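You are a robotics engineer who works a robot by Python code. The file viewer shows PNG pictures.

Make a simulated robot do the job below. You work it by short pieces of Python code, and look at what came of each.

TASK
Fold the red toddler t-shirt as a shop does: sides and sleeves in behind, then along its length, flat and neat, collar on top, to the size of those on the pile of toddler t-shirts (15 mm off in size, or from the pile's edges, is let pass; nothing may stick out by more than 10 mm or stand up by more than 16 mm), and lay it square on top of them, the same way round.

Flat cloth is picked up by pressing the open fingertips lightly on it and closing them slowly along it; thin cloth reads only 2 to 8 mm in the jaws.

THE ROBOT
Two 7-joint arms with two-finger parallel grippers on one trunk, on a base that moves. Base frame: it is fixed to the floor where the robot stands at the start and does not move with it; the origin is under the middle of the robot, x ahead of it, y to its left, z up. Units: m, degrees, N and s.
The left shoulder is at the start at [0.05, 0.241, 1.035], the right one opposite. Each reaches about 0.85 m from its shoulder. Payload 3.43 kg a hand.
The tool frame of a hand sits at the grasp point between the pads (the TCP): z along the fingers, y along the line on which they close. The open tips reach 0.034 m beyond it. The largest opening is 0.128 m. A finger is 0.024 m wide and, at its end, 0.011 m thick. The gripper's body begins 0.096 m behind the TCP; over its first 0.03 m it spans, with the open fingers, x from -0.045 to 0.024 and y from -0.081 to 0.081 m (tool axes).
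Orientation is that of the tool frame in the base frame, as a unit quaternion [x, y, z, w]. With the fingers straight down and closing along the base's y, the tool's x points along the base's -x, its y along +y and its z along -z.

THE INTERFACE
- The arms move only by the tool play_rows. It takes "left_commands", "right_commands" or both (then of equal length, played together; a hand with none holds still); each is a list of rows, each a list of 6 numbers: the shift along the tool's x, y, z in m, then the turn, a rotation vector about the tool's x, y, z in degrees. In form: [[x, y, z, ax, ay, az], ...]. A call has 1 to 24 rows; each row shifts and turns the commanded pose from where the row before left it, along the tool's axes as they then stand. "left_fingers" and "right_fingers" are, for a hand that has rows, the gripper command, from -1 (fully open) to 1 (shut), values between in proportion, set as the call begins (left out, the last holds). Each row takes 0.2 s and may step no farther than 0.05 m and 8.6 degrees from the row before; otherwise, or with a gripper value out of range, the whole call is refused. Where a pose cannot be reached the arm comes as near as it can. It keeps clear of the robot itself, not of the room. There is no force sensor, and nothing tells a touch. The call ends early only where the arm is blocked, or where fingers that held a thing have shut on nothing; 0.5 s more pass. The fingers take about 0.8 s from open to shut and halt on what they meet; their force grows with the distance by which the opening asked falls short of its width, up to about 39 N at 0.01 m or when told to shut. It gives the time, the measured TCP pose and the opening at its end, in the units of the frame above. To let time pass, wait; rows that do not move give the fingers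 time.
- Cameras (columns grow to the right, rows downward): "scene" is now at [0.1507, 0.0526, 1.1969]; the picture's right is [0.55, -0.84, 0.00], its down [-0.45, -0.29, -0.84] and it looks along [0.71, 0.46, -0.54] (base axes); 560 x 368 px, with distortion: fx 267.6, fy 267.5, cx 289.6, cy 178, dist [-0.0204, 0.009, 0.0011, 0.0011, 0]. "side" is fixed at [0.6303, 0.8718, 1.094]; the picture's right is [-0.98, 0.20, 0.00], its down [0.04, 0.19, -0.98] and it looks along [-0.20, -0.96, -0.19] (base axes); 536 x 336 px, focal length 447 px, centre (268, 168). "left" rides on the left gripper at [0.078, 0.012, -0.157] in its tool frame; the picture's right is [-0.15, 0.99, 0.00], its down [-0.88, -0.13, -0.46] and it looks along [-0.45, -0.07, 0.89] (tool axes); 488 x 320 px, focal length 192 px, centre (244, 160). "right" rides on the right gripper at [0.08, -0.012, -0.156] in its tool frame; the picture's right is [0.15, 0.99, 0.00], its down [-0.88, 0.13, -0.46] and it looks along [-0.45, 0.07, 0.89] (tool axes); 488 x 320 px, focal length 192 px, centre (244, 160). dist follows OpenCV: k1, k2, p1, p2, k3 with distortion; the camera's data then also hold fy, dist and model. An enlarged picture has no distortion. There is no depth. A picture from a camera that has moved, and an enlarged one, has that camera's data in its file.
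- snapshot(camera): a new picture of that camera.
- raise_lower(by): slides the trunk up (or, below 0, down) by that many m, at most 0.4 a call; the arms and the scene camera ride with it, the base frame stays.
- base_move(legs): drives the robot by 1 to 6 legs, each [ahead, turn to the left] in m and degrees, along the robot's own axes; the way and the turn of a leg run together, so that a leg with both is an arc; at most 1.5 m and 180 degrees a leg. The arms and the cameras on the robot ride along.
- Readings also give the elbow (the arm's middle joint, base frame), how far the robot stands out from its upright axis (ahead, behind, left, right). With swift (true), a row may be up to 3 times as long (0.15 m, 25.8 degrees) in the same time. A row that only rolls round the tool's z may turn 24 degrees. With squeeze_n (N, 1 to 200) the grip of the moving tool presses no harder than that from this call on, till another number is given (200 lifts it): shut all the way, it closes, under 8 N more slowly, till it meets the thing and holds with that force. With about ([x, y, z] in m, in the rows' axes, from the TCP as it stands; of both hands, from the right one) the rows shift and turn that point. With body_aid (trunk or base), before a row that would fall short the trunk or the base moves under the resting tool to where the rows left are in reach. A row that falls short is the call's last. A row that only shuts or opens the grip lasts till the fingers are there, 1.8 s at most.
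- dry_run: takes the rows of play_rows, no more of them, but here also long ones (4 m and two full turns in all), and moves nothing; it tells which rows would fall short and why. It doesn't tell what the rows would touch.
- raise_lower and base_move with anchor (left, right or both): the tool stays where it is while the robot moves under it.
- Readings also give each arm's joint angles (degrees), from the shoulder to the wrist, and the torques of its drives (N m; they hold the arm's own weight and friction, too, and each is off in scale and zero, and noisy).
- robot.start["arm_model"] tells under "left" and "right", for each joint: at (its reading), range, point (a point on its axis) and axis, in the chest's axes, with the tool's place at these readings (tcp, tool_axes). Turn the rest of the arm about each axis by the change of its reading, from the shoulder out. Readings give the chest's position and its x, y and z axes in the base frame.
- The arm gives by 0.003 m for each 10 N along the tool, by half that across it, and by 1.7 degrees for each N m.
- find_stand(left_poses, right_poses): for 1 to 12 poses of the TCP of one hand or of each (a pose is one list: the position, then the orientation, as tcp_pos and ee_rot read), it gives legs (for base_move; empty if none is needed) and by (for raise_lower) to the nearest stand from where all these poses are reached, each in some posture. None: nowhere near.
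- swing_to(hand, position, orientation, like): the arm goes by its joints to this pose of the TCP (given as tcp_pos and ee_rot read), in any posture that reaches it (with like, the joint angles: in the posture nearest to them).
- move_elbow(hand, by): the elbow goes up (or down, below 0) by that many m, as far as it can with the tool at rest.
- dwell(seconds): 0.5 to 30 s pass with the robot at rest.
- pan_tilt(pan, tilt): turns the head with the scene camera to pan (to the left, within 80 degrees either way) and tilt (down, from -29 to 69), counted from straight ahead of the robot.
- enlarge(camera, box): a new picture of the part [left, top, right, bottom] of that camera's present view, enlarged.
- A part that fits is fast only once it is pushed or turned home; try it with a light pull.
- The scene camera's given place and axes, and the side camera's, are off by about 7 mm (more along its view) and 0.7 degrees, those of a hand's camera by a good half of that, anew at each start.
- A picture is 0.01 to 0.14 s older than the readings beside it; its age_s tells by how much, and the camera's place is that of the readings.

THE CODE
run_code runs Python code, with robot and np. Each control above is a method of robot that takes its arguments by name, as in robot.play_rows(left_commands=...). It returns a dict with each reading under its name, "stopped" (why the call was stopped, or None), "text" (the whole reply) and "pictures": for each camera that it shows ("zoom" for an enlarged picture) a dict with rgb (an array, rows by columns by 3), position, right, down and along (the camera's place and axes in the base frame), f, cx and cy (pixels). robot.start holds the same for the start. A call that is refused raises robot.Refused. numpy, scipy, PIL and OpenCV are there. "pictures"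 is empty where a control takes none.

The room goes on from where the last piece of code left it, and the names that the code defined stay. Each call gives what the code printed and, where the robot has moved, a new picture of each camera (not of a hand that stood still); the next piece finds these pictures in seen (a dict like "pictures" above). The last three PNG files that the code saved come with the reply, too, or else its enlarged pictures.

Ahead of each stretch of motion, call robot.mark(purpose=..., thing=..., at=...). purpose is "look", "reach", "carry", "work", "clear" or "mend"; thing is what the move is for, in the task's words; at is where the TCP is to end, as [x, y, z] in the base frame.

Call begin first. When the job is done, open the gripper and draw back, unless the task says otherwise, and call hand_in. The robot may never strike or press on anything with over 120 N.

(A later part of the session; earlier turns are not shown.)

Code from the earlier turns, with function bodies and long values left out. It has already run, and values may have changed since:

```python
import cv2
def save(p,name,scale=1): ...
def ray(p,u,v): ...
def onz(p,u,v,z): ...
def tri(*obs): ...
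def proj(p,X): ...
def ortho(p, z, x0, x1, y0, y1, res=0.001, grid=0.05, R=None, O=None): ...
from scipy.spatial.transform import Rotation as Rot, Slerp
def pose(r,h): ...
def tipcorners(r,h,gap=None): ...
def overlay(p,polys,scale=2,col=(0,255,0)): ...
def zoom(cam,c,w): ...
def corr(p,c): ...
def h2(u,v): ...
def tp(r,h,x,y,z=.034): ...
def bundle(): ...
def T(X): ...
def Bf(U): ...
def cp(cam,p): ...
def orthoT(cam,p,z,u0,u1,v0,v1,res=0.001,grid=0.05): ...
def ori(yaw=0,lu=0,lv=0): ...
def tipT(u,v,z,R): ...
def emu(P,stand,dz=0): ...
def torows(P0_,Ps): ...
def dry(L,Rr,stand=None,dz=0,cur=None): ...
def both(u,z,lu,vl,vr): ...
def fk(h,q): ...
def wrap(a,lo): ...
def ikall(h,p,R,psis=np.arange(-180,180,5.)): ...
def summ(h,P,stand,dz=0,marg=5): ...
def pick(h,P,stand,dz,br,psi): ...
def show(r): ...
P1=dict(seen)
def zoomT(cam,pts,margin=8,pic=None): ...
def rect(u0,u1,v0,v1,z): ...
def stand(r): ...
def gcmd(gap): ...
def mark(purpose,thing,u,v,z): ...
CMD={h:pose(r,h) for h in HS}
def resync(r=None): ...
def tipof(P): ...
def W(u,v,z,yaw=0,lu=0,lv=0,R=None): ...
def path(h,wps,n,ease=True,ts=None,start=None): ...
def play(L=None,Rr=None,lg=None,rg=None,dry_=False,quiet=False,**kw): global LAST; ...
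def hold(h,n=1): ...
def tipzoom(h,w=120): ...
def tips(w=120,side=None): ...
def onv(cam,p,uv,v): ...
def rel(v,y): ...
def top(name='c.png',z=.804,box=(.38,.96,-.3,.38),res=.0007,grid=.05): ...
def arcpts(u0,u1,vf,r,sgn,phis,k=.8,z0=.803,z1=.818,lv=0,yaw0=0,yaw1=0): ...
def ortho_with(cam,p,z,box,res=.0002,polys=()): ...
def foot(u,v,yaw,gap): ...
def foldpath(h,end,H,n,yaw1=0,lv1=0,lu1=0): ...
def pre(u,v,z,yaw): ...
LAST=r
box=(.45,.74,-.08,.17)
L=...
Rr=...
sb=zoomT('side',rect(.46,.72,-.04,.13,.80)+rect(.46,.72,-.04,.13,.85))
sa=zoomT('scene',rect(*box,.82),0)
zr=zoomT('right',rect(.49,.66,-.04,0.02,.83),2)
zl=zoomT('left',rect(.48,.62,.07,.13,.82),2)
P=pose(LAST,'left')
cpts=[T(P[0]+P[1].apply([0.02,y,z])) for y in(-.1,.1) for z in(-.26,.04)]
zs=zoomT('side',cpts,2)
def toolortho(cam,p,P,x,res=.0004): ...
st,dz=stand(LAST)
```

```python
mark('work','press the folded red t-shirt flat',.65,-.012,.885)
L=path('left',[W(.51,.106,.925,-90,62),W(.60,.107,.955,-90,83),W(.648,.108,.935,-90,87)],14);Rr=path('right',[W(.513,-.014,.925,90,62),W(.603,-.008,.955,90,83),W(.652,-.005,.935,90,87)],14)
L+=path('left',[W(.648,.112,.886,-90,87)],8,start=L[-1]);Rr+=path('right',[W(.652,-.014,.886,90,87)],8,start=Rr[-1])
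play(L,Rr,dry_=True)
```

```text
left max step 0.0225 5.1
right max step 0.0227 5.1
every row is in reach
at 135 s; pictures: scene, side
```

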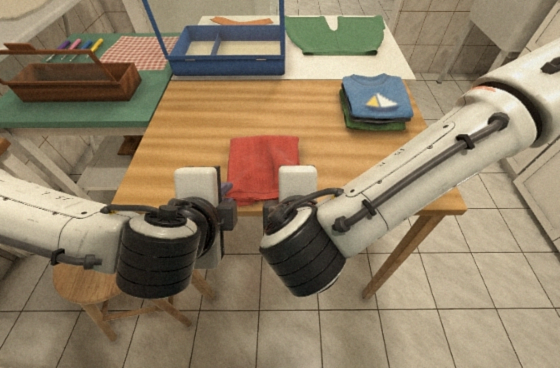

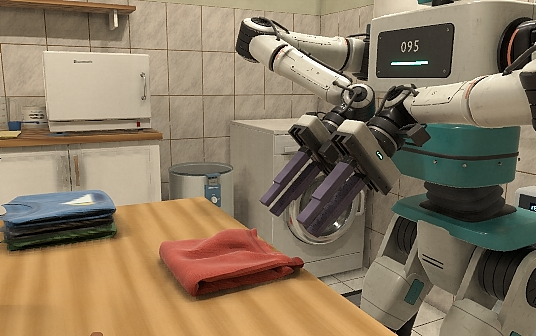

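```python
r=play(L,Rr,lg=.128,rg=.128,squeeze_n=200)
sb=zoomT('side',rect(.46,.72,-.04,.13,.80)+rect(.46,.72,-.04,.13,.85));sa=zoomT('scene',rect(*box,.82),0)
save(sb,'b.png',2);save(sa,'c.png',2)
```

```text
stopped None t 140.2
left tip [0.6483 0.112  0.888 ] dir [ 0.999  0.001 -0.051] gap 0.1275 q [74.2, 28.9, -119.7, 105.8, -24.9, -87.5, 30.3]
right tip [ 0.6524 -0.0134  0.8887] dir [ 0.999 -0.    -0.05 ] gap 0.1272 q [79.8, 3.9, -125.8, 91.9, -8.5, -92.5, 35.7]
chest [ 0.0343 -0.0065  1.1457] heading -0.6
left err mm [ 0.3 -0.   2. ] tq [9.05, -0.67, 5.0, 0.51, -0.31, -0.47, -0.18]
right err mm [0.4 0.6 2.7] tq [10.69, 1.31, 2.5, -1.04, 0.57, -0.15, -0.19]
at 140 s; pictures: scene, right, left, side, b.png, c.png
```

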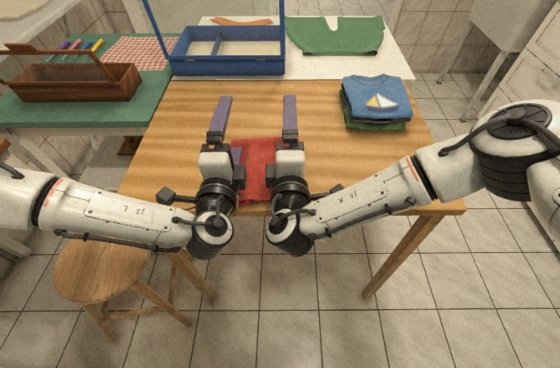

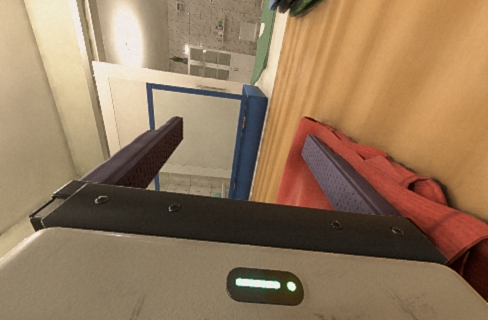

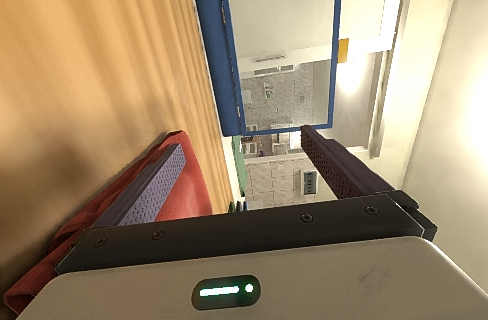

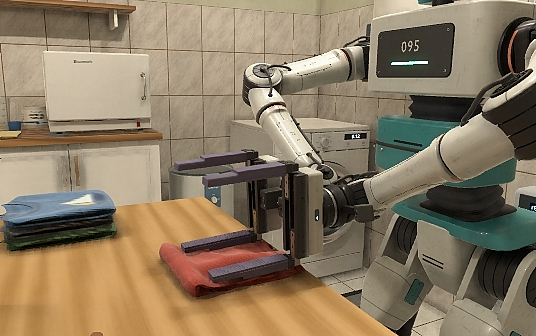

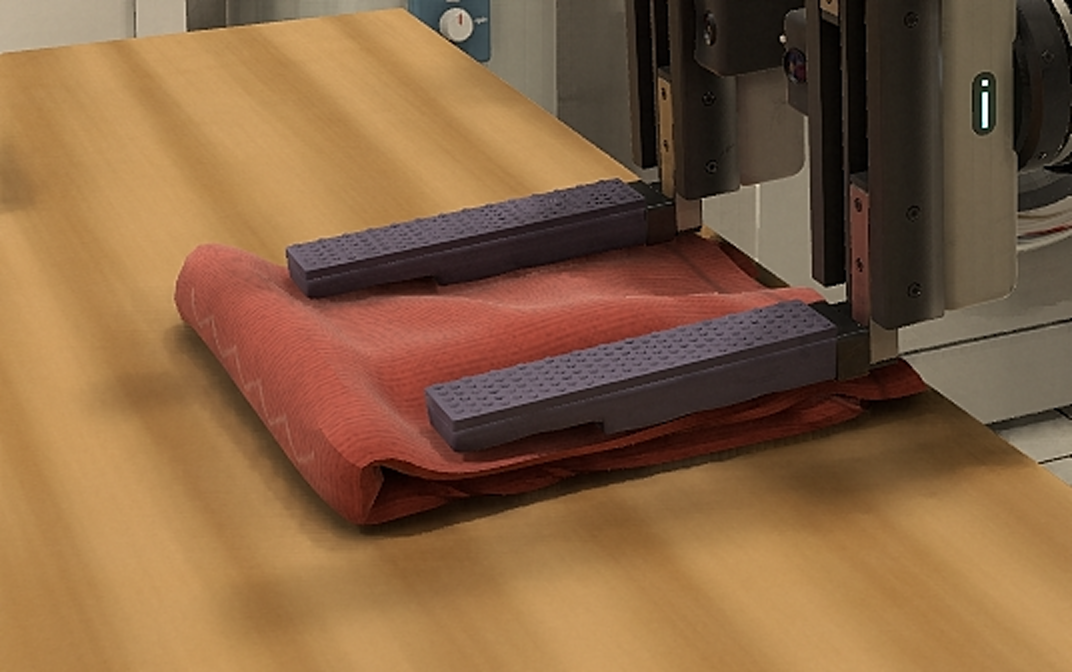

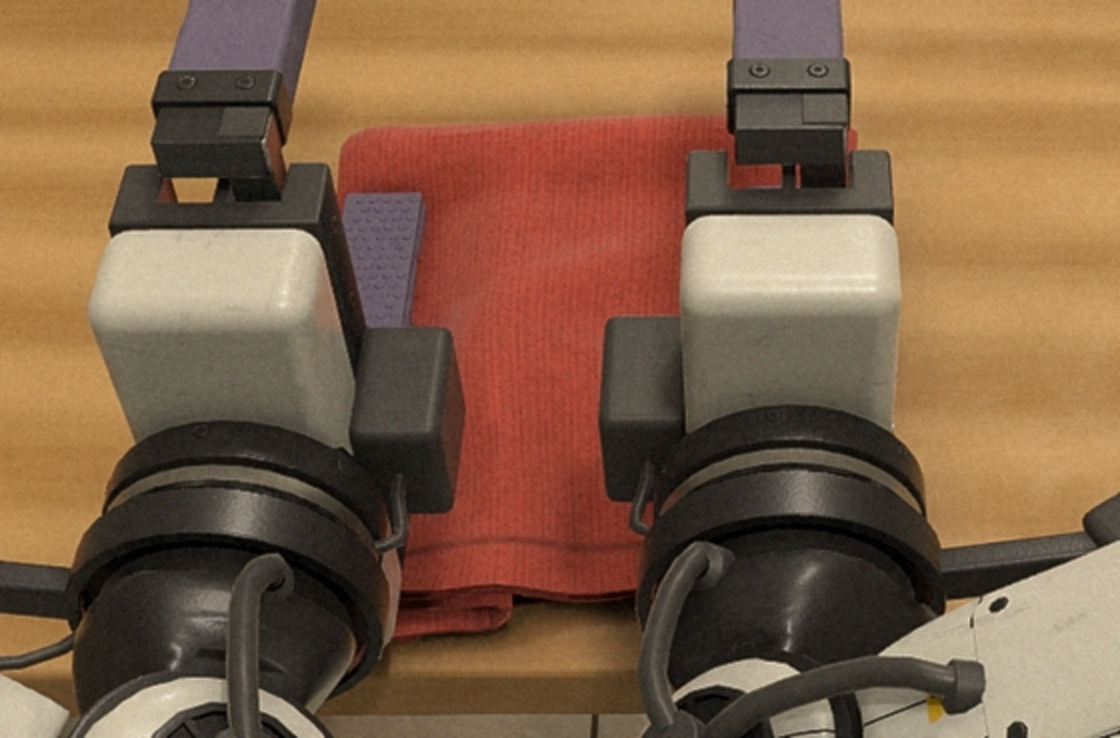

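```python
def rigid(h,c,dyaw,d,n):
    p0,R0=tipof(CMD[h]);out=[];t=np.arange(1,n+1)/n;t=t-0.6*np.sin(2*np.pi*t)/(2*np.pi)
    for x in t:
        Rz=Rot.from_euler('z',dyaw*x,degrees=True);out.append(tipT(*(np.array(c)+Rz.apply(p0-c)+np.array(d)*x),Rz*R0))
    return out
mark('work','slide the folded red t-shirt to the table edge',.605,-.016,.886)
L=rigid('left',[.59,.046,.886],-2.3,[-.044,0,0],7);Rr=rigid('right',[.59,.046,.886],-2.3,[-.044,0,0],7)
pl_,Rl_=tipof(L[-1]);pr_,Rr_=tipof(Rr[-1]);print(pl_,pr_)
L+=path('left',[(pl_+[0,0,.025],Rl_),W(.58,.108,.94,-90,85),W(.52,.104,.945,-90,80)],9,start=L[-1]);Rr+=path('right',[(pr_+[0,0,.025],Rr_),W(.58,-.016,.94,90,85),W(.52,-.014,.945,90,80)],9,start=Rr[-1])
play(L,Rr,dry_=True)
r=play(L,Rr)
box=(.42,.70,-.08,.17)
sb=zoomT('side',rect(.43,.68,-.04,.13,.79)+rect(.43,.68,-.04,.13,.85));sa=zoomT('scene',rect(*box,.82),0)
save(sb,'b.png',2);save(sa,'c.png',2)
```

```text
[0.6066 0.1096 0.886 ] [ 0.6055 -0.0164  0.886 ]
left max step 0.0224 1.6
right max step 0.0222 1.6
every row is in reach
stopped None t 144.0
left tip [0.5203 0.1041 0.945 ] dir [ 0.984  0.006 -0.177] gap 0.1278 q [75.7, 31.2, -116.3, 136.9, -17.8, -110.0, 17.4]
right tip [ 0.52   -0.0134  0.945 ] dir [ 0.984  0.002 -0.179] gap 0.1281 q [71.1, 10.0, -108.3, 122.6, -12.7, -114.6, 12.6]
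chest [ 0.0351 -0.0065  1.1451] heading -0.6
left err mm [ 0.3  0.1 -0. ] tq [9.28, 0.66, 4.91, 1.8, -1.44, -0.42, -0.11]
right err mm [0.  0.6 0. ] tq [10.86, -0.13, 3.95, 1.22, -0.72, -0.34, -0.01]
at 144 s; pictures: scene, right, left, side, b.png, c.png
```

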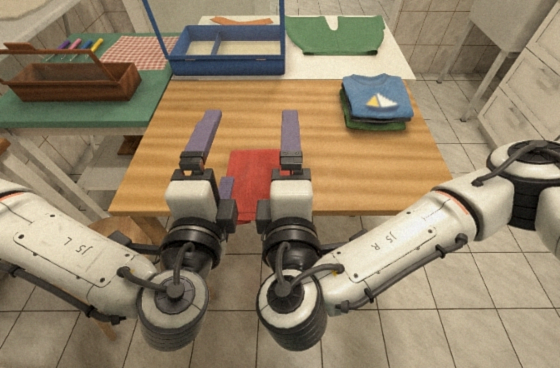

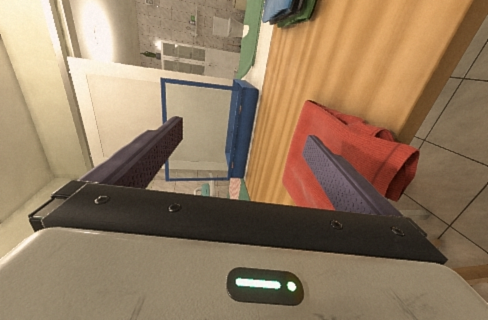

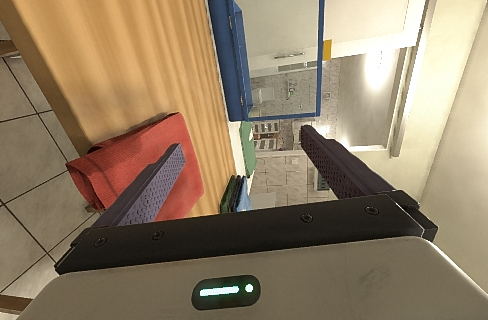

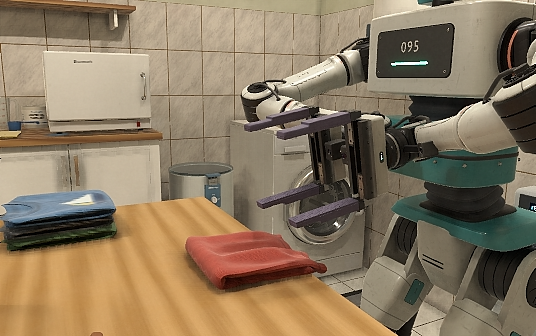

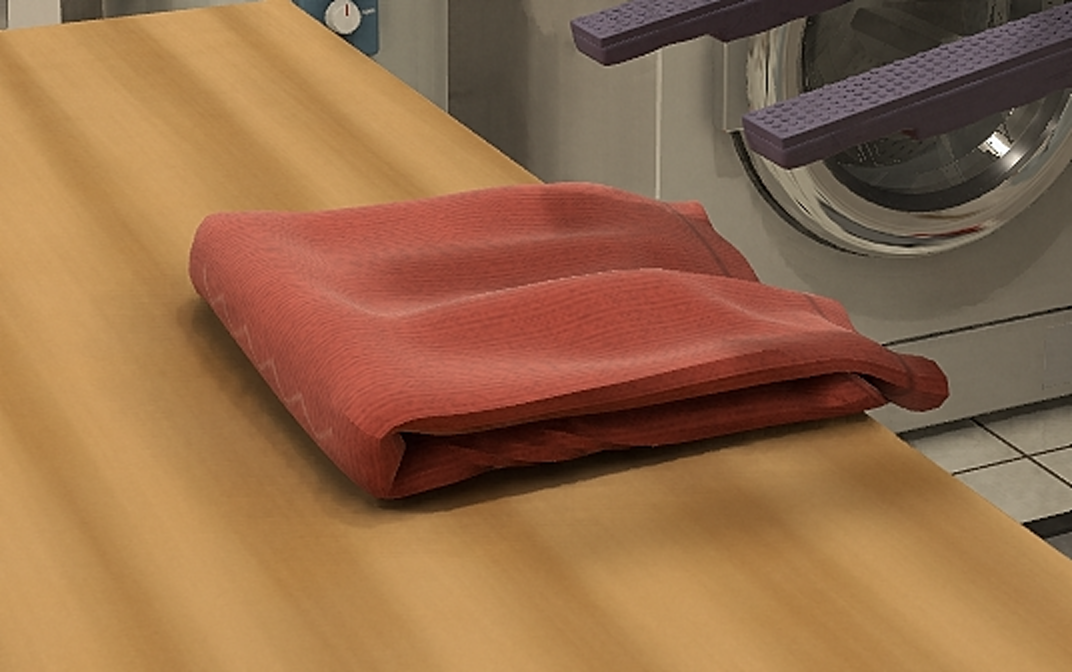

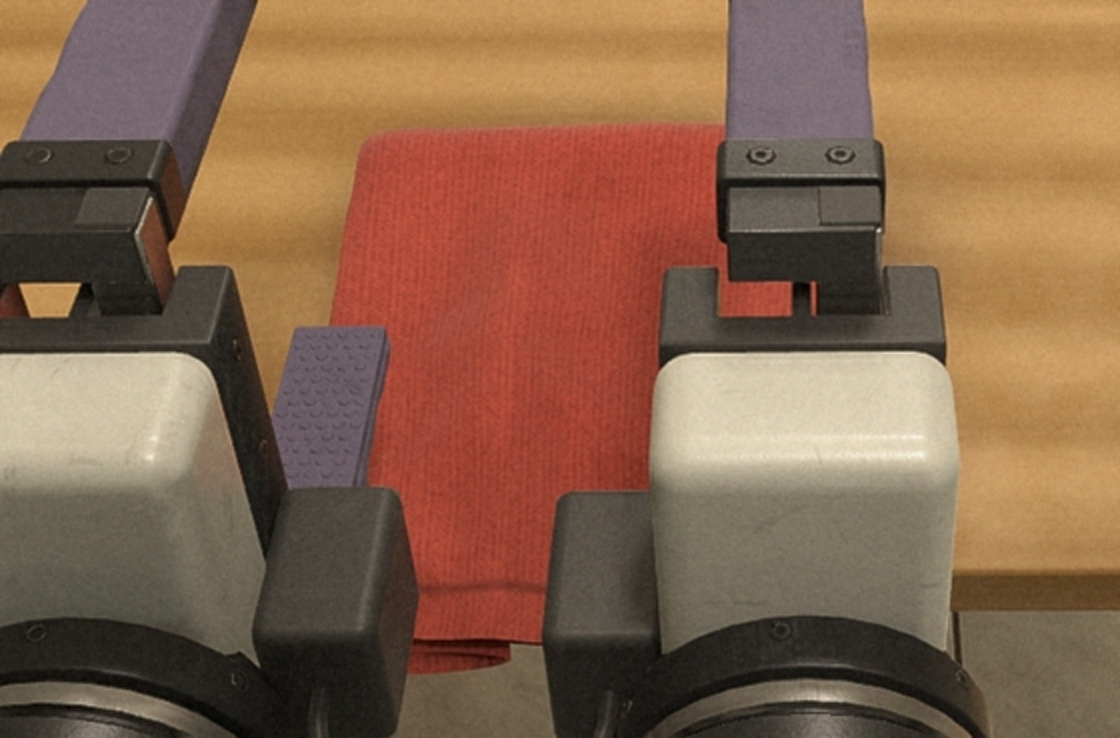

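```python
zr=zoomT('right',rect(.43,.65,-.04,0.03,.82),4);zl=zoomT('left',rect(.43,.65,.06,.13,.82),4)
save(zr,'a.png',2);save(zl,'b.png',2)
print('fold L bottom',onv('side',sb,h2(388,499),.126),'fold L top',onv('side',sb,h2(392,433),.126))
print('fold R ext',onv('side',sb,h2(190,262),-.035),'top',onv('side',sb,h2(207,215),-.035))
print('hem L',onv('side',sb,h2(947,398),.122),onv('side',sb,h2(925,358),.115),'hem R',onv('side',sb,h2(700,203),-.03))
print('humps',onv('side',sb,h2(570,183),-.005),onv('side',sb,h2(640,268),.07), 'shoulder L',onv('side',sb,h2(886,403),.115))
print(cp('left',zl)['position'],T(cp('left',zl)['position']),T(cp('right',zr)['position']))
```

```text
fold L bottom [0.6303 0.126  0.8052] fold L top [0.6289 0.126  0.8235]
fold R ext [ 0.6358 -0.035   0.8159] top [ 0.6298 -0.035   0.8307]
hem L [0.4521 0.122  0.7971] [0.4557 0.115  0.8077] hem R [ 0.4539 -0.03    0.8092]
humps [ 0.5161 -0.005   0.8338] [0.5282 0.07   0.8325] shoulder L [0.469 0.115 0.796]
[0.2751 0.2635 0.9908] [0.3346 0.1822 0.9908] [ 0.3362 -0.0851  0.9908]
at 144 s; pictures: a.png, b.png
```

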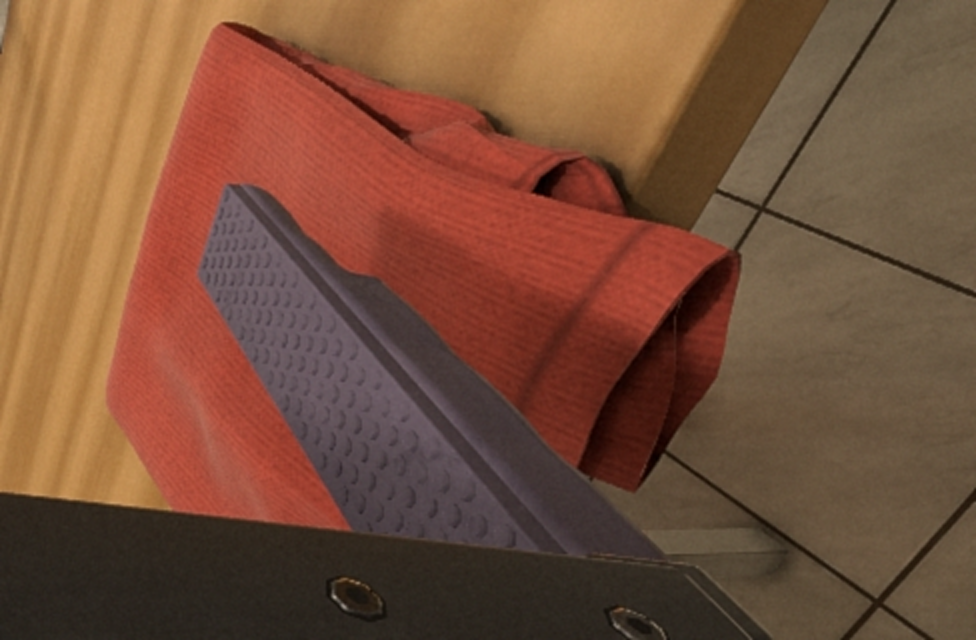

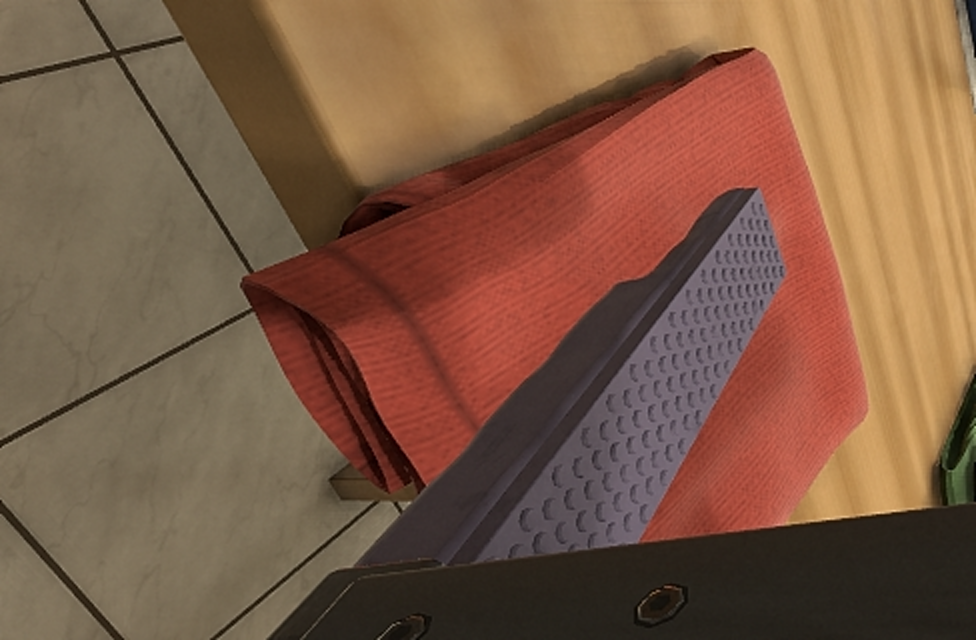

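```python
st=(-0.05,-0.006,-0.6)
for n,l,u,z in[('pre',84,.435,.80),('clamp',86,.478,.803),('lift1',55,.49,.90),('lift2',25,.46,1.0),('hang',12,.36,1.065)]:
    print(n,summ('left',tipT(u,.098,z,ori(-90,l)),st,dz),summ('right',tipT(u,-.014,z,ori(90,l)),st,dz))
st=(0.325,-0.14,-8)
for n,l,u,z in[('hang',12,.72,1.065),('mid',-10,.80,.99),('end',-8,.888,.885)]:
    print(n,summ('left',tipT(u,-.193,z,ori(-90,l)),st,dz),summ('right',tipT(u,-.305,z,ori(90,l)),st,dz))
mark('reach','open end of the folded red t-shirt',.43,-.014,.80)
r=robot.base_move(legs=[[-0.085,0]]);LAST=r;resync();show(r)
L=path('left',[W(.425,.100,.88,-90,82),W(.425,.098,.802,-90,85)],10);Rr=path('right',[W(.425,-.014,.88,90,82),W(.425,-.014,.802,90,85)],10)
play(L,Rr,dry_=True)
```

```text
pre q4=110 W=[ 0.22  0.11 -0.32]  (0, 0):80..160 (0, 1):80..110 q4= 98 W=[ 0.22 -0.01 -0.32]  (0, 0):90..160 (0, 1):90..120
clamp q4=104 W=[ 0.26  0.11 -0.32]  (0, 0):70..160 (0, 1):70..120 q4= 92 W=[ 0.26 -0.01 -0.32]  (0, 0):70..160 (0, 1):90..120
lift1 q4=126 W=[ 0.32  0.11 -0.09]  (0, 0):40..160 (0, 1):40..80 q4=113 W=[ 0.32 -0.   -0.09]  (0, 0):30..160 (0, 1):30..160*
lift2 q4=110 W=[0.39 0.11 0.1 ]  (0, 0):30..110 (0, 1):30..110* q4= 98 W=[ 0.4 -0.   0.1]  (0, 0):20..110 (0, 1):20..110*
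hang q4=111 W=[0.35 0.11 0.18]  (0, 0):30..90 (0, 1):30..70 q4= 99 W=[ 0.35 -0.    0.18]  (0, 0):20..90 (0, 1):10..50
hang q4=100 W=[ 0.34 -0.01  0.18]  (0, 0):10..90 (0, 1):10..30 q4=111 W=[ 0.36 -0.12  0.18]  (0, 0):30..90 (0, 1):30..90
mid q4= 66 W=[0.52 0.02 0.11]  (0, 0):30..100 (0, 1):30..100 q4= 69 W=[ 0.54 -0.09  0.11]  (0, 0):40..90 (0, 1):40..90
end q4= 37 W=[0.6  0.03 0.01]  (0, 0):40..130 (0, 1):40..130 q4= 38 W=[ 0.62 -0.08  0.01]  (0, 0):40..120 (0, 1):40..120
stopped None t 145.3
left tip [0.4385 0.1048 0.9449] dir [ 0.985  0.002 -0.173] gap 0.1278 q [75.7, 31.2, -116.5, 136.8, -18.1, -109.8, 17.5]
right tip [ 0.4376 -0.0134  0.9454] dir [ 0.985  0.001 -0.172] gap 0.1281 q [71.2, 10.1, -108.6, 122.7, -13.0, -114.7, 12.8]
chest [-0.0473 -0.0057  1.1451] heading -0.6
left max step 0.0228 0.9
right max step 0.0229 0.9
every row is in reach
at 145 s; pictures: scene, right, left, side
```

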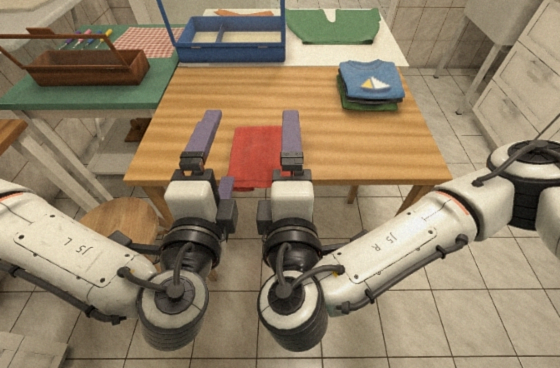

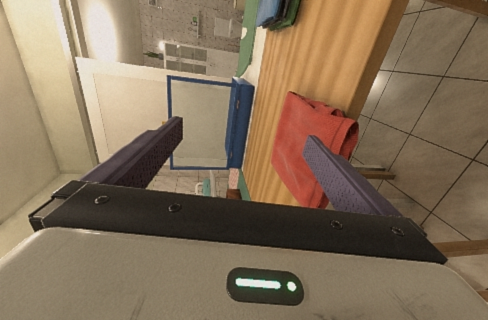

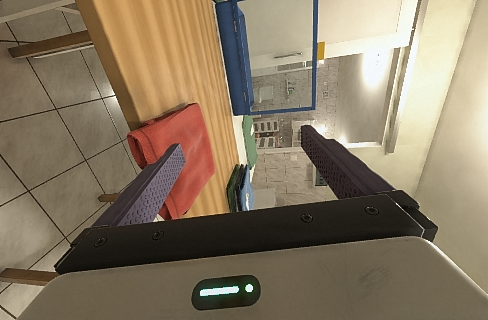

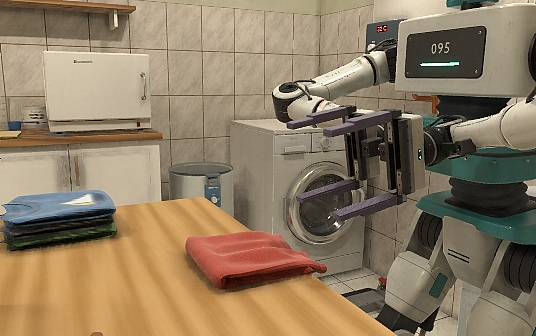

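```python
r=play(L,Rr,lg=.085,rg=.085)
zr=zoomT('right',rect(.44,.5,-.045,0.06,.78)+rect(.44,.5,-.045,0.06,.83),2);zl=zoomT('left',rect(.44,.5,.03,.13,.78)+rect(.44,.5,.03,.13,.83),2)
save(np.rot90(zr['rgb'],-1).copy(),'a.png',2);save(np.rot90(zl['rgb'],1).copy(),'b.png',2)
sa=zoomT('scene',rect(.42,.68,-.06,.15,.82),0);save(sa,'c.png',2)
```

```text
stopped None t 147.6
left tip [0.4246 0.0983 0.8018] dir [ 0.996  0.002 -0.088] gap 0.0849 q [46.1, 29.5, -113.9, 111.0, -47.2, -99.4, 21.3]
right tip [ 0.4241 -0.0138  0.8017] dir [ 0.996 -0.001 -0.086] gap 0.0846 q [44.3, 11.5, -111.0, 99.2, -42.9, -101.7, 16.8]
chest [-0.0474 -0.0057  1.1451] heading -0.6
left err mm [-0.4  0.3 -0.2] tq [6.97, 0.11, 4.26, 2.64, -1.42, -0.43, -0.09]
right err mm [-0.9  0.2 -0.3] tq [8.83, -1.63, 3.18, 2.77, -0.66, -0.28, -0.08]
at 148 s; pictures: scene, right, left, side, a.png, b.png, c.png
```

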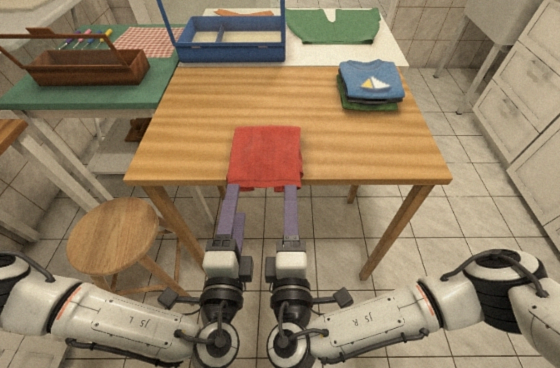

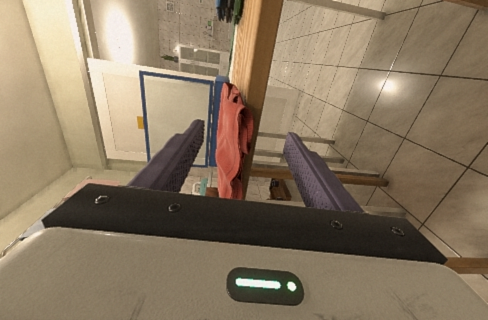

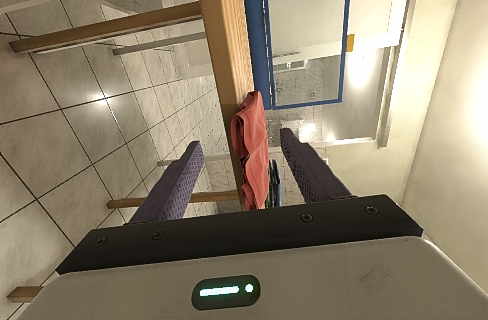

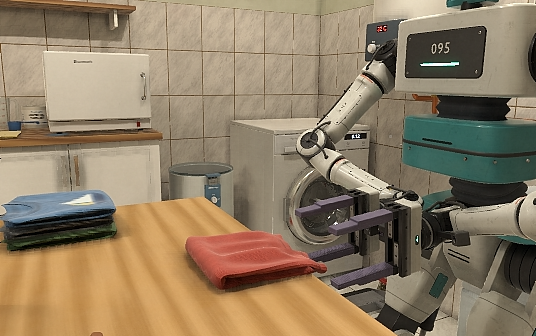

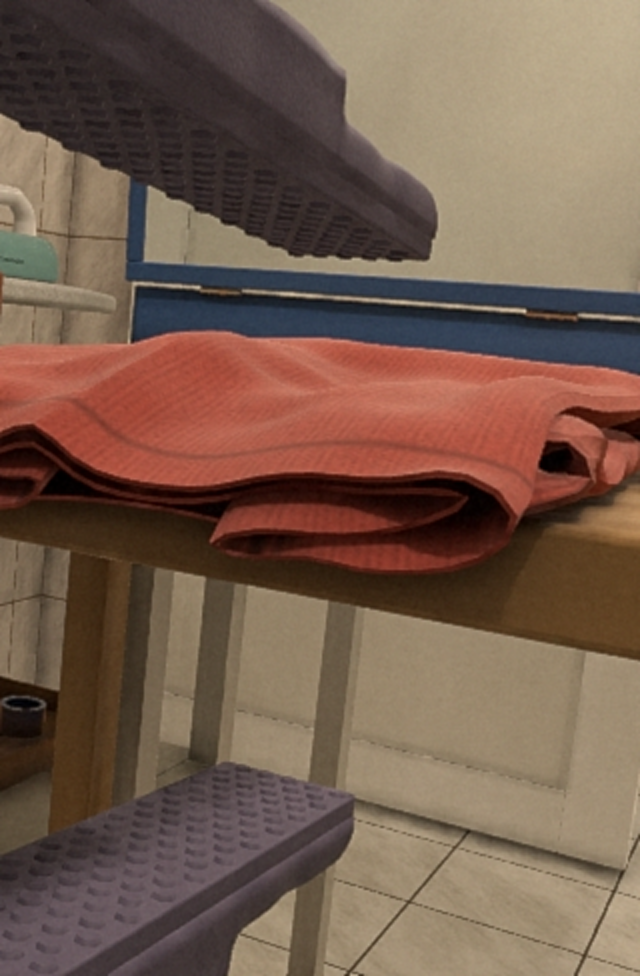

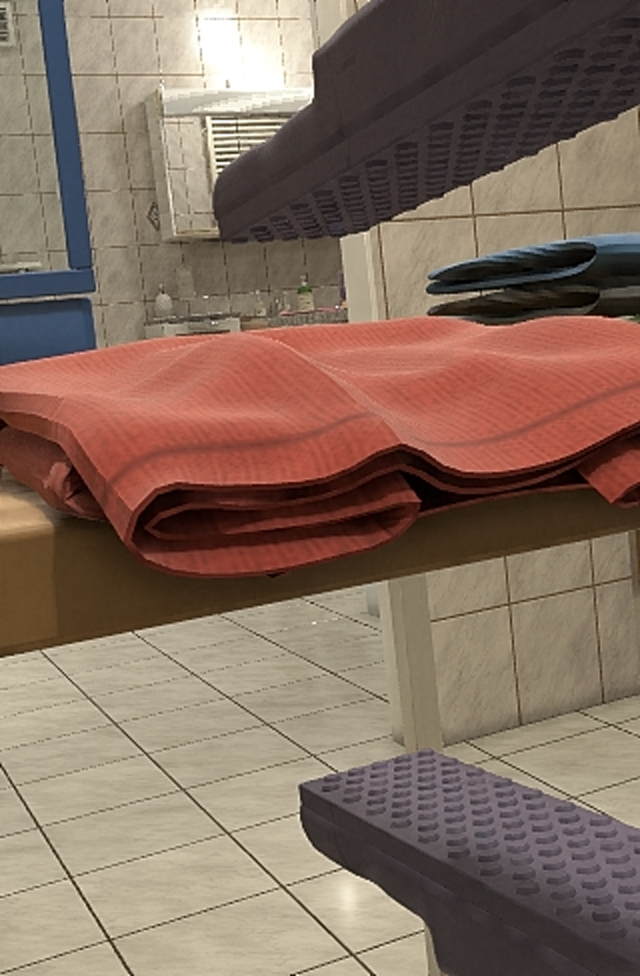

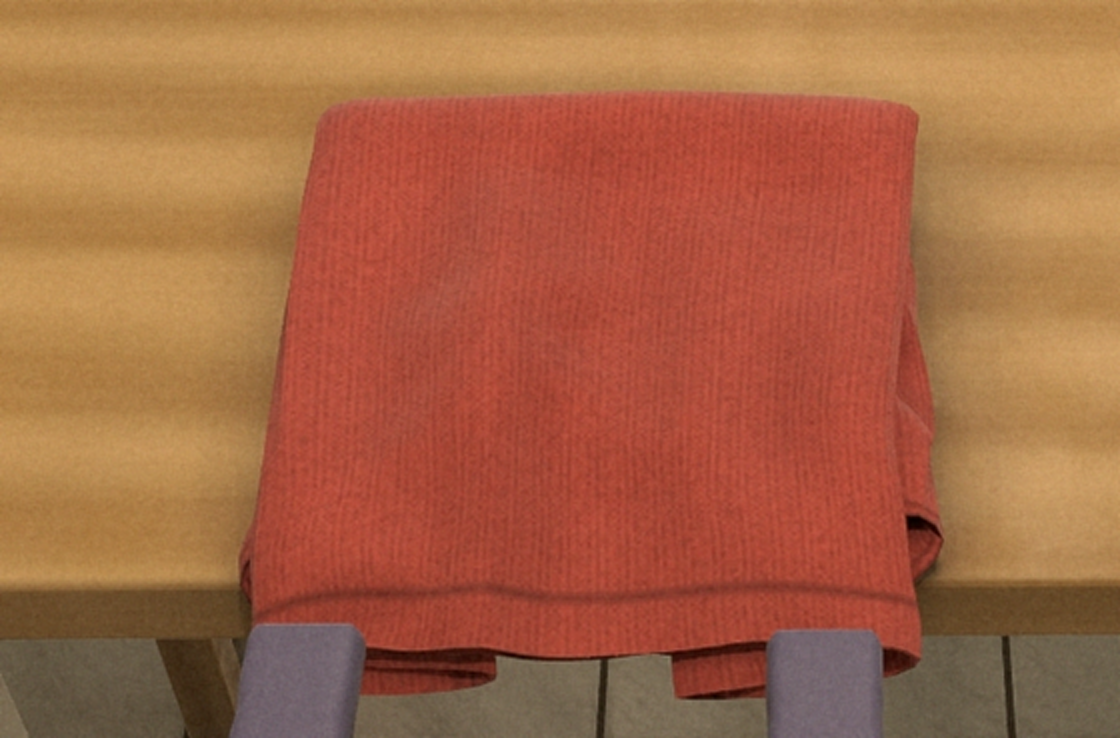

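```python
def rR(x,y): x,y=h2(x,y);return (y,319-x)
def rL(x,y): x,y=h2(x,y);return (487-y,x)
A_,B_,D_=cp('scene',sa),cp('left',zl),cp('right',zr)
for n,o in dict(flapL=[(A_,*h2(496,678)),(B_,*rL(420,510))],flapR=[(A_,*h2(676,697)),(D_,*rR(212,541)),(B_,*rL(615,505))],cornerR=[(A_,*h2(921,657)),(D_,*rR(522,518))],hemmid=[(A_,*h2(492,644)),(B_,*rL(405,447)),(D_,*rR(30,424))],shR=[(A_,*h2(934,520)),(D_,*rR(590,458))],foldR=[(A_,*h2(918,118)),(cp('side',sb),*h2(203,222))],foldL=[(A_,*h2(318,122)),(cp('side',sb),*h2(385,438))]).items():
    X,e=tri(*o);print(n,T(X),np.round(e,4))
for v in(.085,.09,.095): print('hornL',onv('left',zl,rL(275,577),v))
for v in(.04,.05): print('neck',onv('left',zl,rL(500,497),v),onv('right',zr,rR(120,503),v))
print(T(B_['position']),T(D_['position']))
zs=zoomT('side',rect(.44,.5,.06,.13,.785)+rect(.44,.5,.06,.13,.82),4);save(zs,'a.png',2)
save(orthoT('scene',sa,.815,.42,.68,-.07,.16,res=.0003,grid=.01),'b.png')
```

```text
flapL [0.4576 0.0664 0.7934] [0.0001 0.0001]
flapR [0.4561 0.0217 0.7879] [0.0007 0.0012 0.0006]
cornerR [ 0.4571 -0.0383  0.8026] [0.0006 0.0006]
hemmid [0.4582 0.0673 0.8063] [0.0012 0.0007 0.0009]
shR [ 0.4923 -0.0425  0.8121] [0.0007 0.0007]
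foldR [ 0.6283 -0.0422  0.8249] [0.0012 0.0012]
foldL [0.6301 0.126  0.8217] [0.0009 0.0009]
hornL [0.4925 0.085  0.7788]
hornL [0.4785 0.09   0.7817]
hornL [0.4645 0.095  0.7845]
neck [0.472  0.04   0.7906] [0.4512 0.04   0.7942]
neck [0.4547 0.05   0.7936] [0.4684 0.05   0.7913]
[0.2358 0.1767 0.8314] [ 0.2365 -0.0848  0.8301]
at 148 s; pictures: a.png, b.png
```

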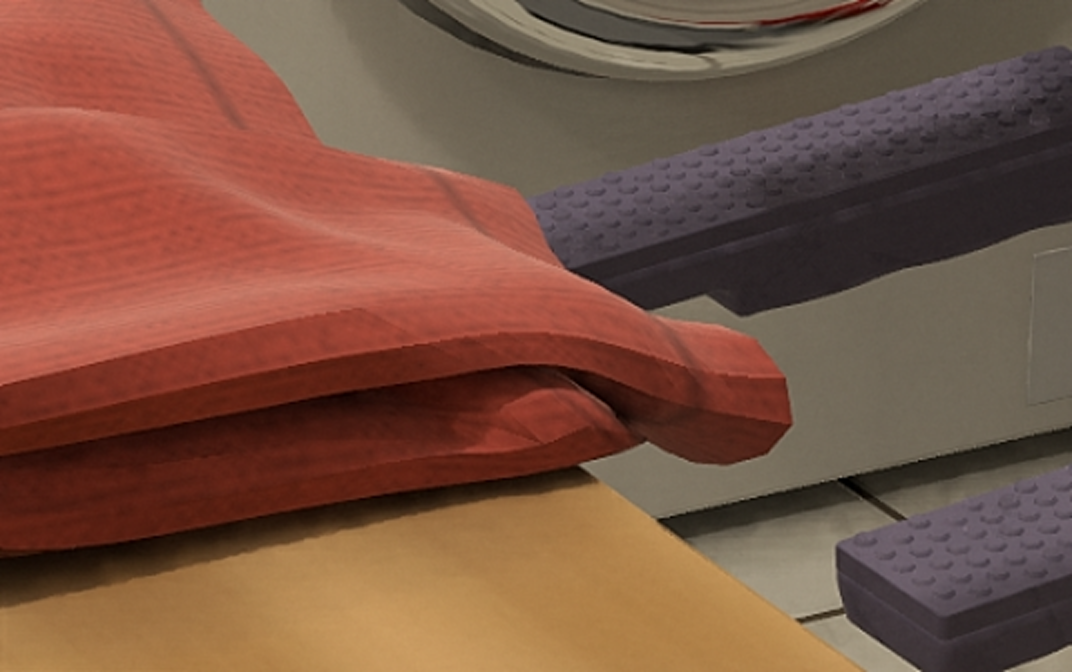

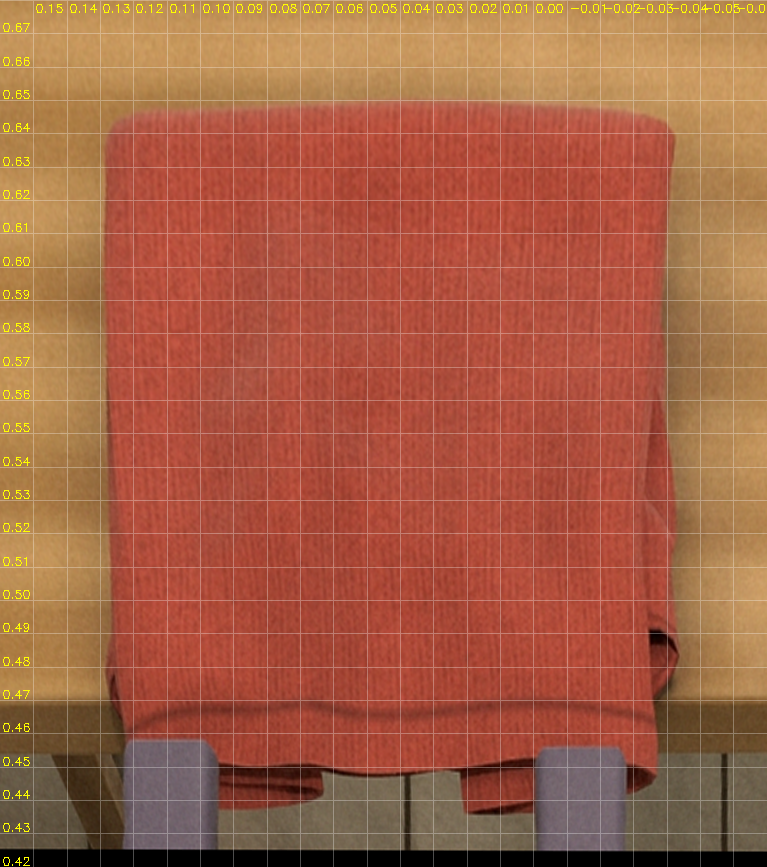

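```python
mark('reach','open end of the folded red t-shirt',.478,-.014,.802)
L=path('left',[W(.4785,.098,.802,-90,87)],6);Rr=path('right',[W(.4785,-.014,.802,90,87)],6)
r=play(L,Rr,lg=.07,rg=.07,quiet=True)
r=play(hold('left',8),hold('right',8),lg=0,rg=0,squeeze_n=12)
zr=zoomT('right',rect(.44,.5,-.045,0.06,.78)+rect(.44,.5,-.045,0.06,.83),2);zl=zoomT('left',rect(.44,.5,.03,.13,.78)+rect(.44,.5,.03,.13,.83),2)
save(np.hstack([np.rot90(zl['rgb'],1),np.rot90(zr['rgb'],-1)]),'a.png',2)
save(zoomT('side',rect(.43,.66,-.04,.13,.79)+rect(.43,.66,-.04,.13,.84)),'b.png',2)
```

```text
stopped None t 155.5
left tip [0.4779 0.0982 0.8022] dir [ 0.999  0.003 -0.051] gap 0.0063 q [49.2, 28.3, -111.4, 103.1, -44.8, -92.8, 24.8]
right tip [ 0.4782 -0.0141  0.8021] dir [ 0.999 -0.002 -0.049] gap 0.0057 q [46.8, 11.2, -108.0, 91.3, -41.8, -93.9, 19.8]
chest [-0.0476 -0.0057  1.1451] heading -0.6
left err mm [-0.6  0.2  0.2] tq [8.26, -0.17, 4.8, 2.1, -1.32, -0.57, -0.11]
right err mm [-0.3 -0.1  0.1] tq [8.4, -1.56, 2.58, 1.95, -0.15, -0.15, -0.09]
at 156 s; pictures: scene, right, left, side, a.png, b.png
```

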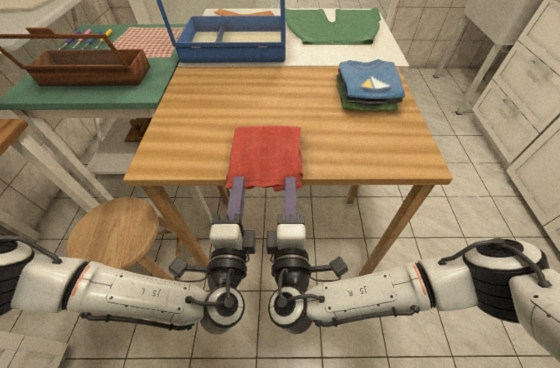

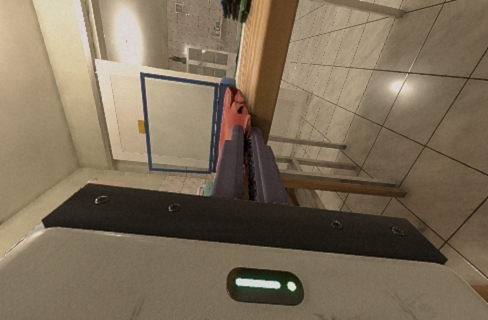

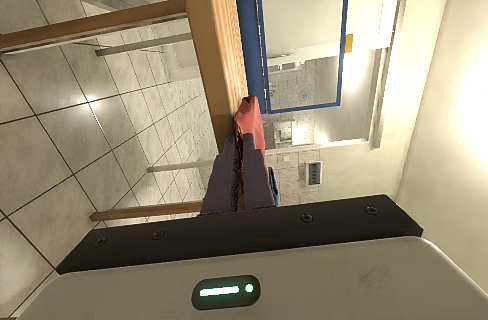

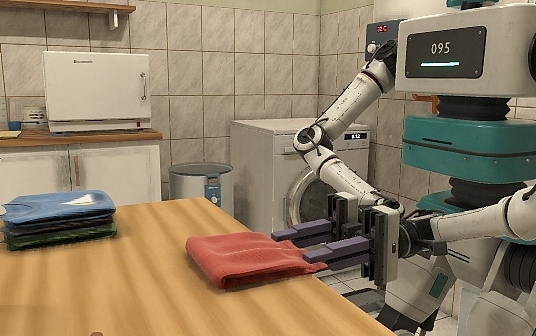

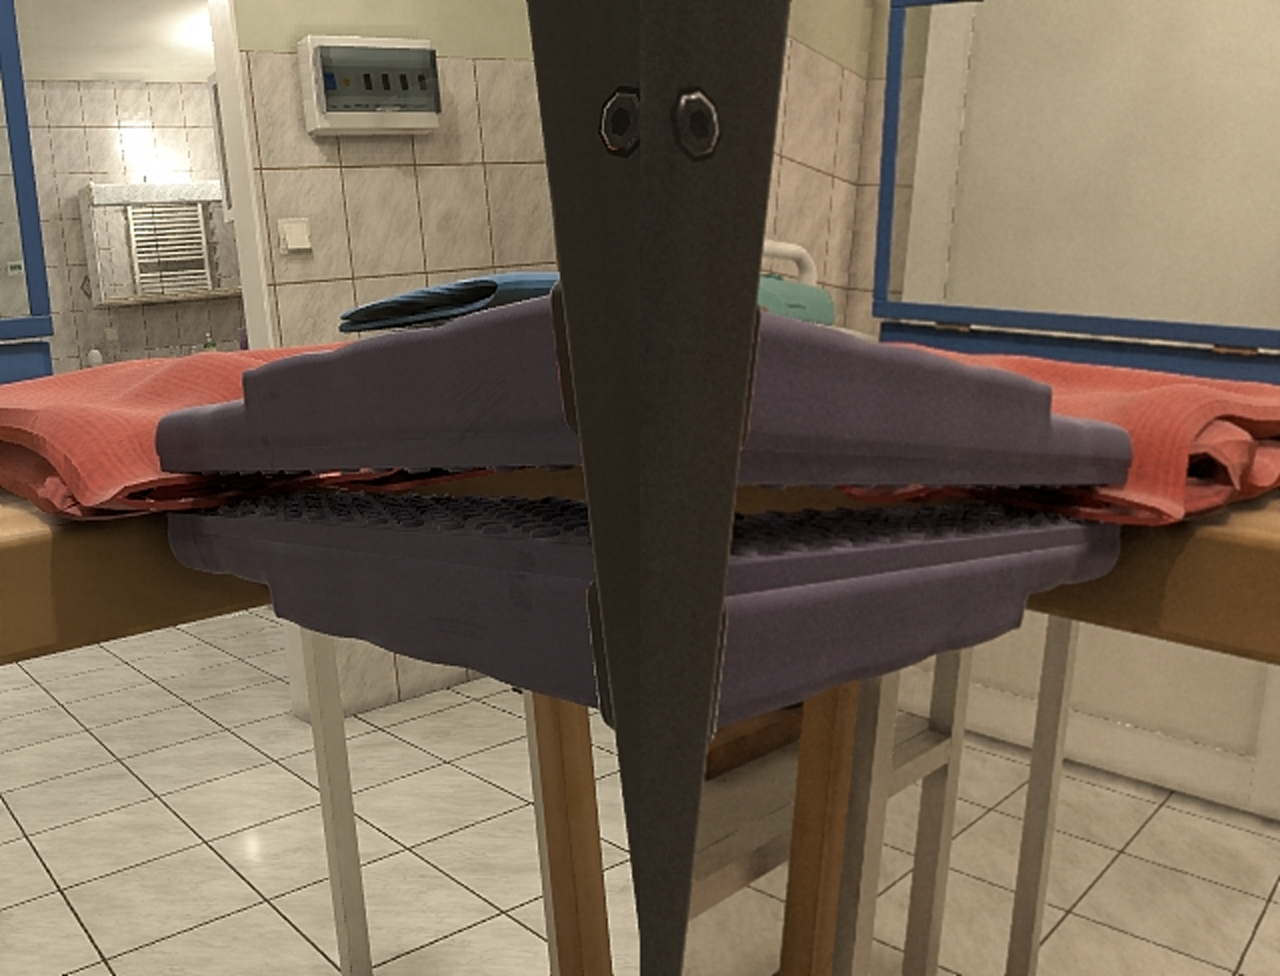

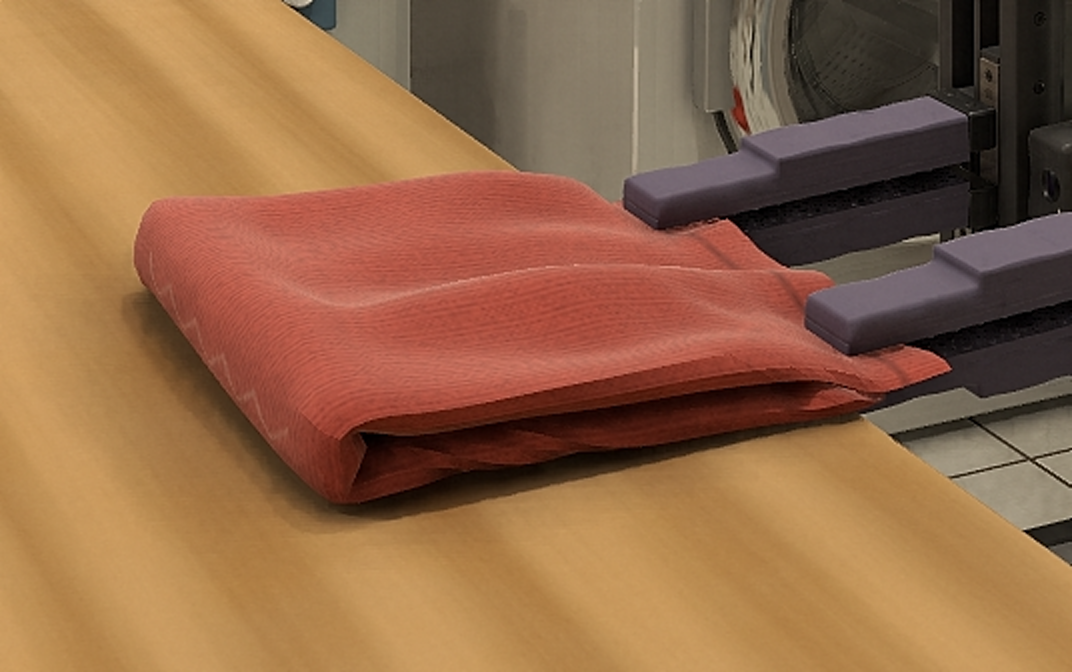

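```python
ps=P1['side']
for q in[(329,213),(335,224),(318,262),(311,150)]:
    print(q,[(onv('side',ps,q,v)-[0.2022,0,0]).round(3) for v in(-.15,-.08,0,.1)])
def pair(u,v,z,lu,yaw=0,hw=.056):
    Rz=Rot.from_euler('z',yaw,degrees=True);c=np.array([u,v,z])
    return (c+Rz.apply([0,hw,0]),Rz*ori(-90,lu)),(c+Rz.apply([0,-hw,0]),Rz*ori(90,lu))
def pairpath(wps,n,ease=True):
    Ls=[pair(*w)[0] for w in wps];Rs=[pair(*w)[1] for w in wps]
    pts=[tipof(CMD['left'])]+Ls;X=np.array([p for p,_ in pts]);Q=Rot.concatenate([R for _,R in pts])
    d=np.linalg.norm(np.diff(X,axis=0),axis=1)+0.15*(Q[:-1].inv()*Q[1:]).magnitude()+1e-6;ts=np.r_[0,np.cumsum(d)]/d.sum()
    return path('left',Ls,n,ease,ts),path('right',Rs,n,ease,ts)
L,Rr=pairpath([(.479,.042,.84,73),(.485,.042,.90,50),(.48,.038,.965,25),(.435,.005,1.025,12,3),(.352,-.064,1.06,6,7.4)],24)
play(L,Rr,dry_=True)
```

```text
(329, 213) [array([ 0.06 , -0.15 ,  0.793]), array([ 0.109, -0.08 ,  0.819]), array([0.164, 0.   , 0.848]), array([0.234, 0.1  , 0.885])]
(335, 224) [array([ 0.042, -0.15 ,  0.764]), array([ 0.092, -0.08 ,  0.792]), array([0.149, 0.   , 0.824]), array([0.221, 0.1  , 0.864])]
(318, 262) [array([ 0.086, -0.15 ,  0.678]), array([ 0.133, -0.08 ,  0.713]), array([0.186, 0.   , 0.754]), array([0.252, 0.1  , 0.804])]
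(311, 150) [array([ 0.113, -0.15 ,  0.944]), array([ 0.157, -0.08 ,  0.957]), array([0.208, 0.   , 0.972]), array([0.271, 0.1  , 0.99 ])]
left max step 0.0271 7.4
right max step 0.026 7.4
every row is in reach
at 156 s; pictures: scene, side
```

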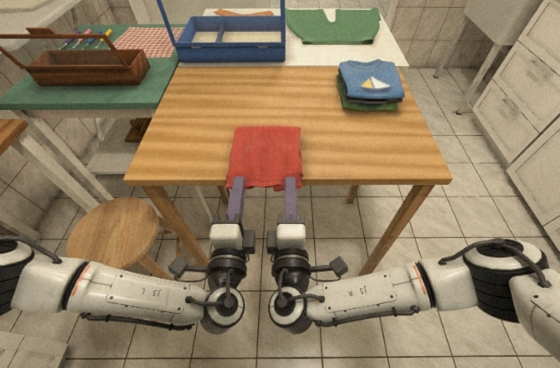

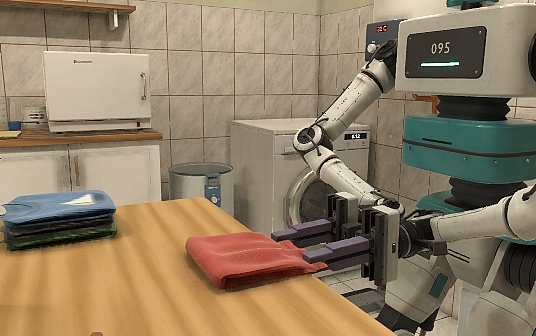

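```python
mark('carry','folded red t-shirt to the pile',.706,-.295,1.06)
r=play(L,Rr,lg=0,rg=0,squeeze_n=25)
save(zoomT('side',rect(.3,.42,-.16,.03,.88)+rect(.3,.42,-.16,.03,1.08)),'b.png',2)
save(zoomT('scene',rect(.33,.38,-.16,.03,.88)+rect(.33,.38,-.16,.03,1.08)),'a.png',2)
```

```text
stopped None t 161.5
left tip [ 0.3436 -0.0088  1.0596] dir [ 0.103  0.013 -0.995] gap 0.0054 q [114.3, 12.8, -83.1, 96.0, 109.2, -99.5, 3.6]
right tip [ 0.3594 -0.1194  1.0604] dir [ 0.103  0.01  -0.995] gap 0.0054 q [111.6, 32.5, -80.9, 105.9, 108.1, -102.3, -21.3]
chest [-0.0475 -0.0058  1.1445] heading -0.6
left err mm [-1.2 -0.3 -0.4] tq [11.14, 2.42, 7.0, -2.38, 0.01, -0.14, -0.03]
right err mm [0.1 0.2 0.4] tq [11.41, -0.07, 4.7, -3.74, 0.16, -0.02, -0.07]
at 162 s; pictures: scene, right, left, side, b.png, a.png
```

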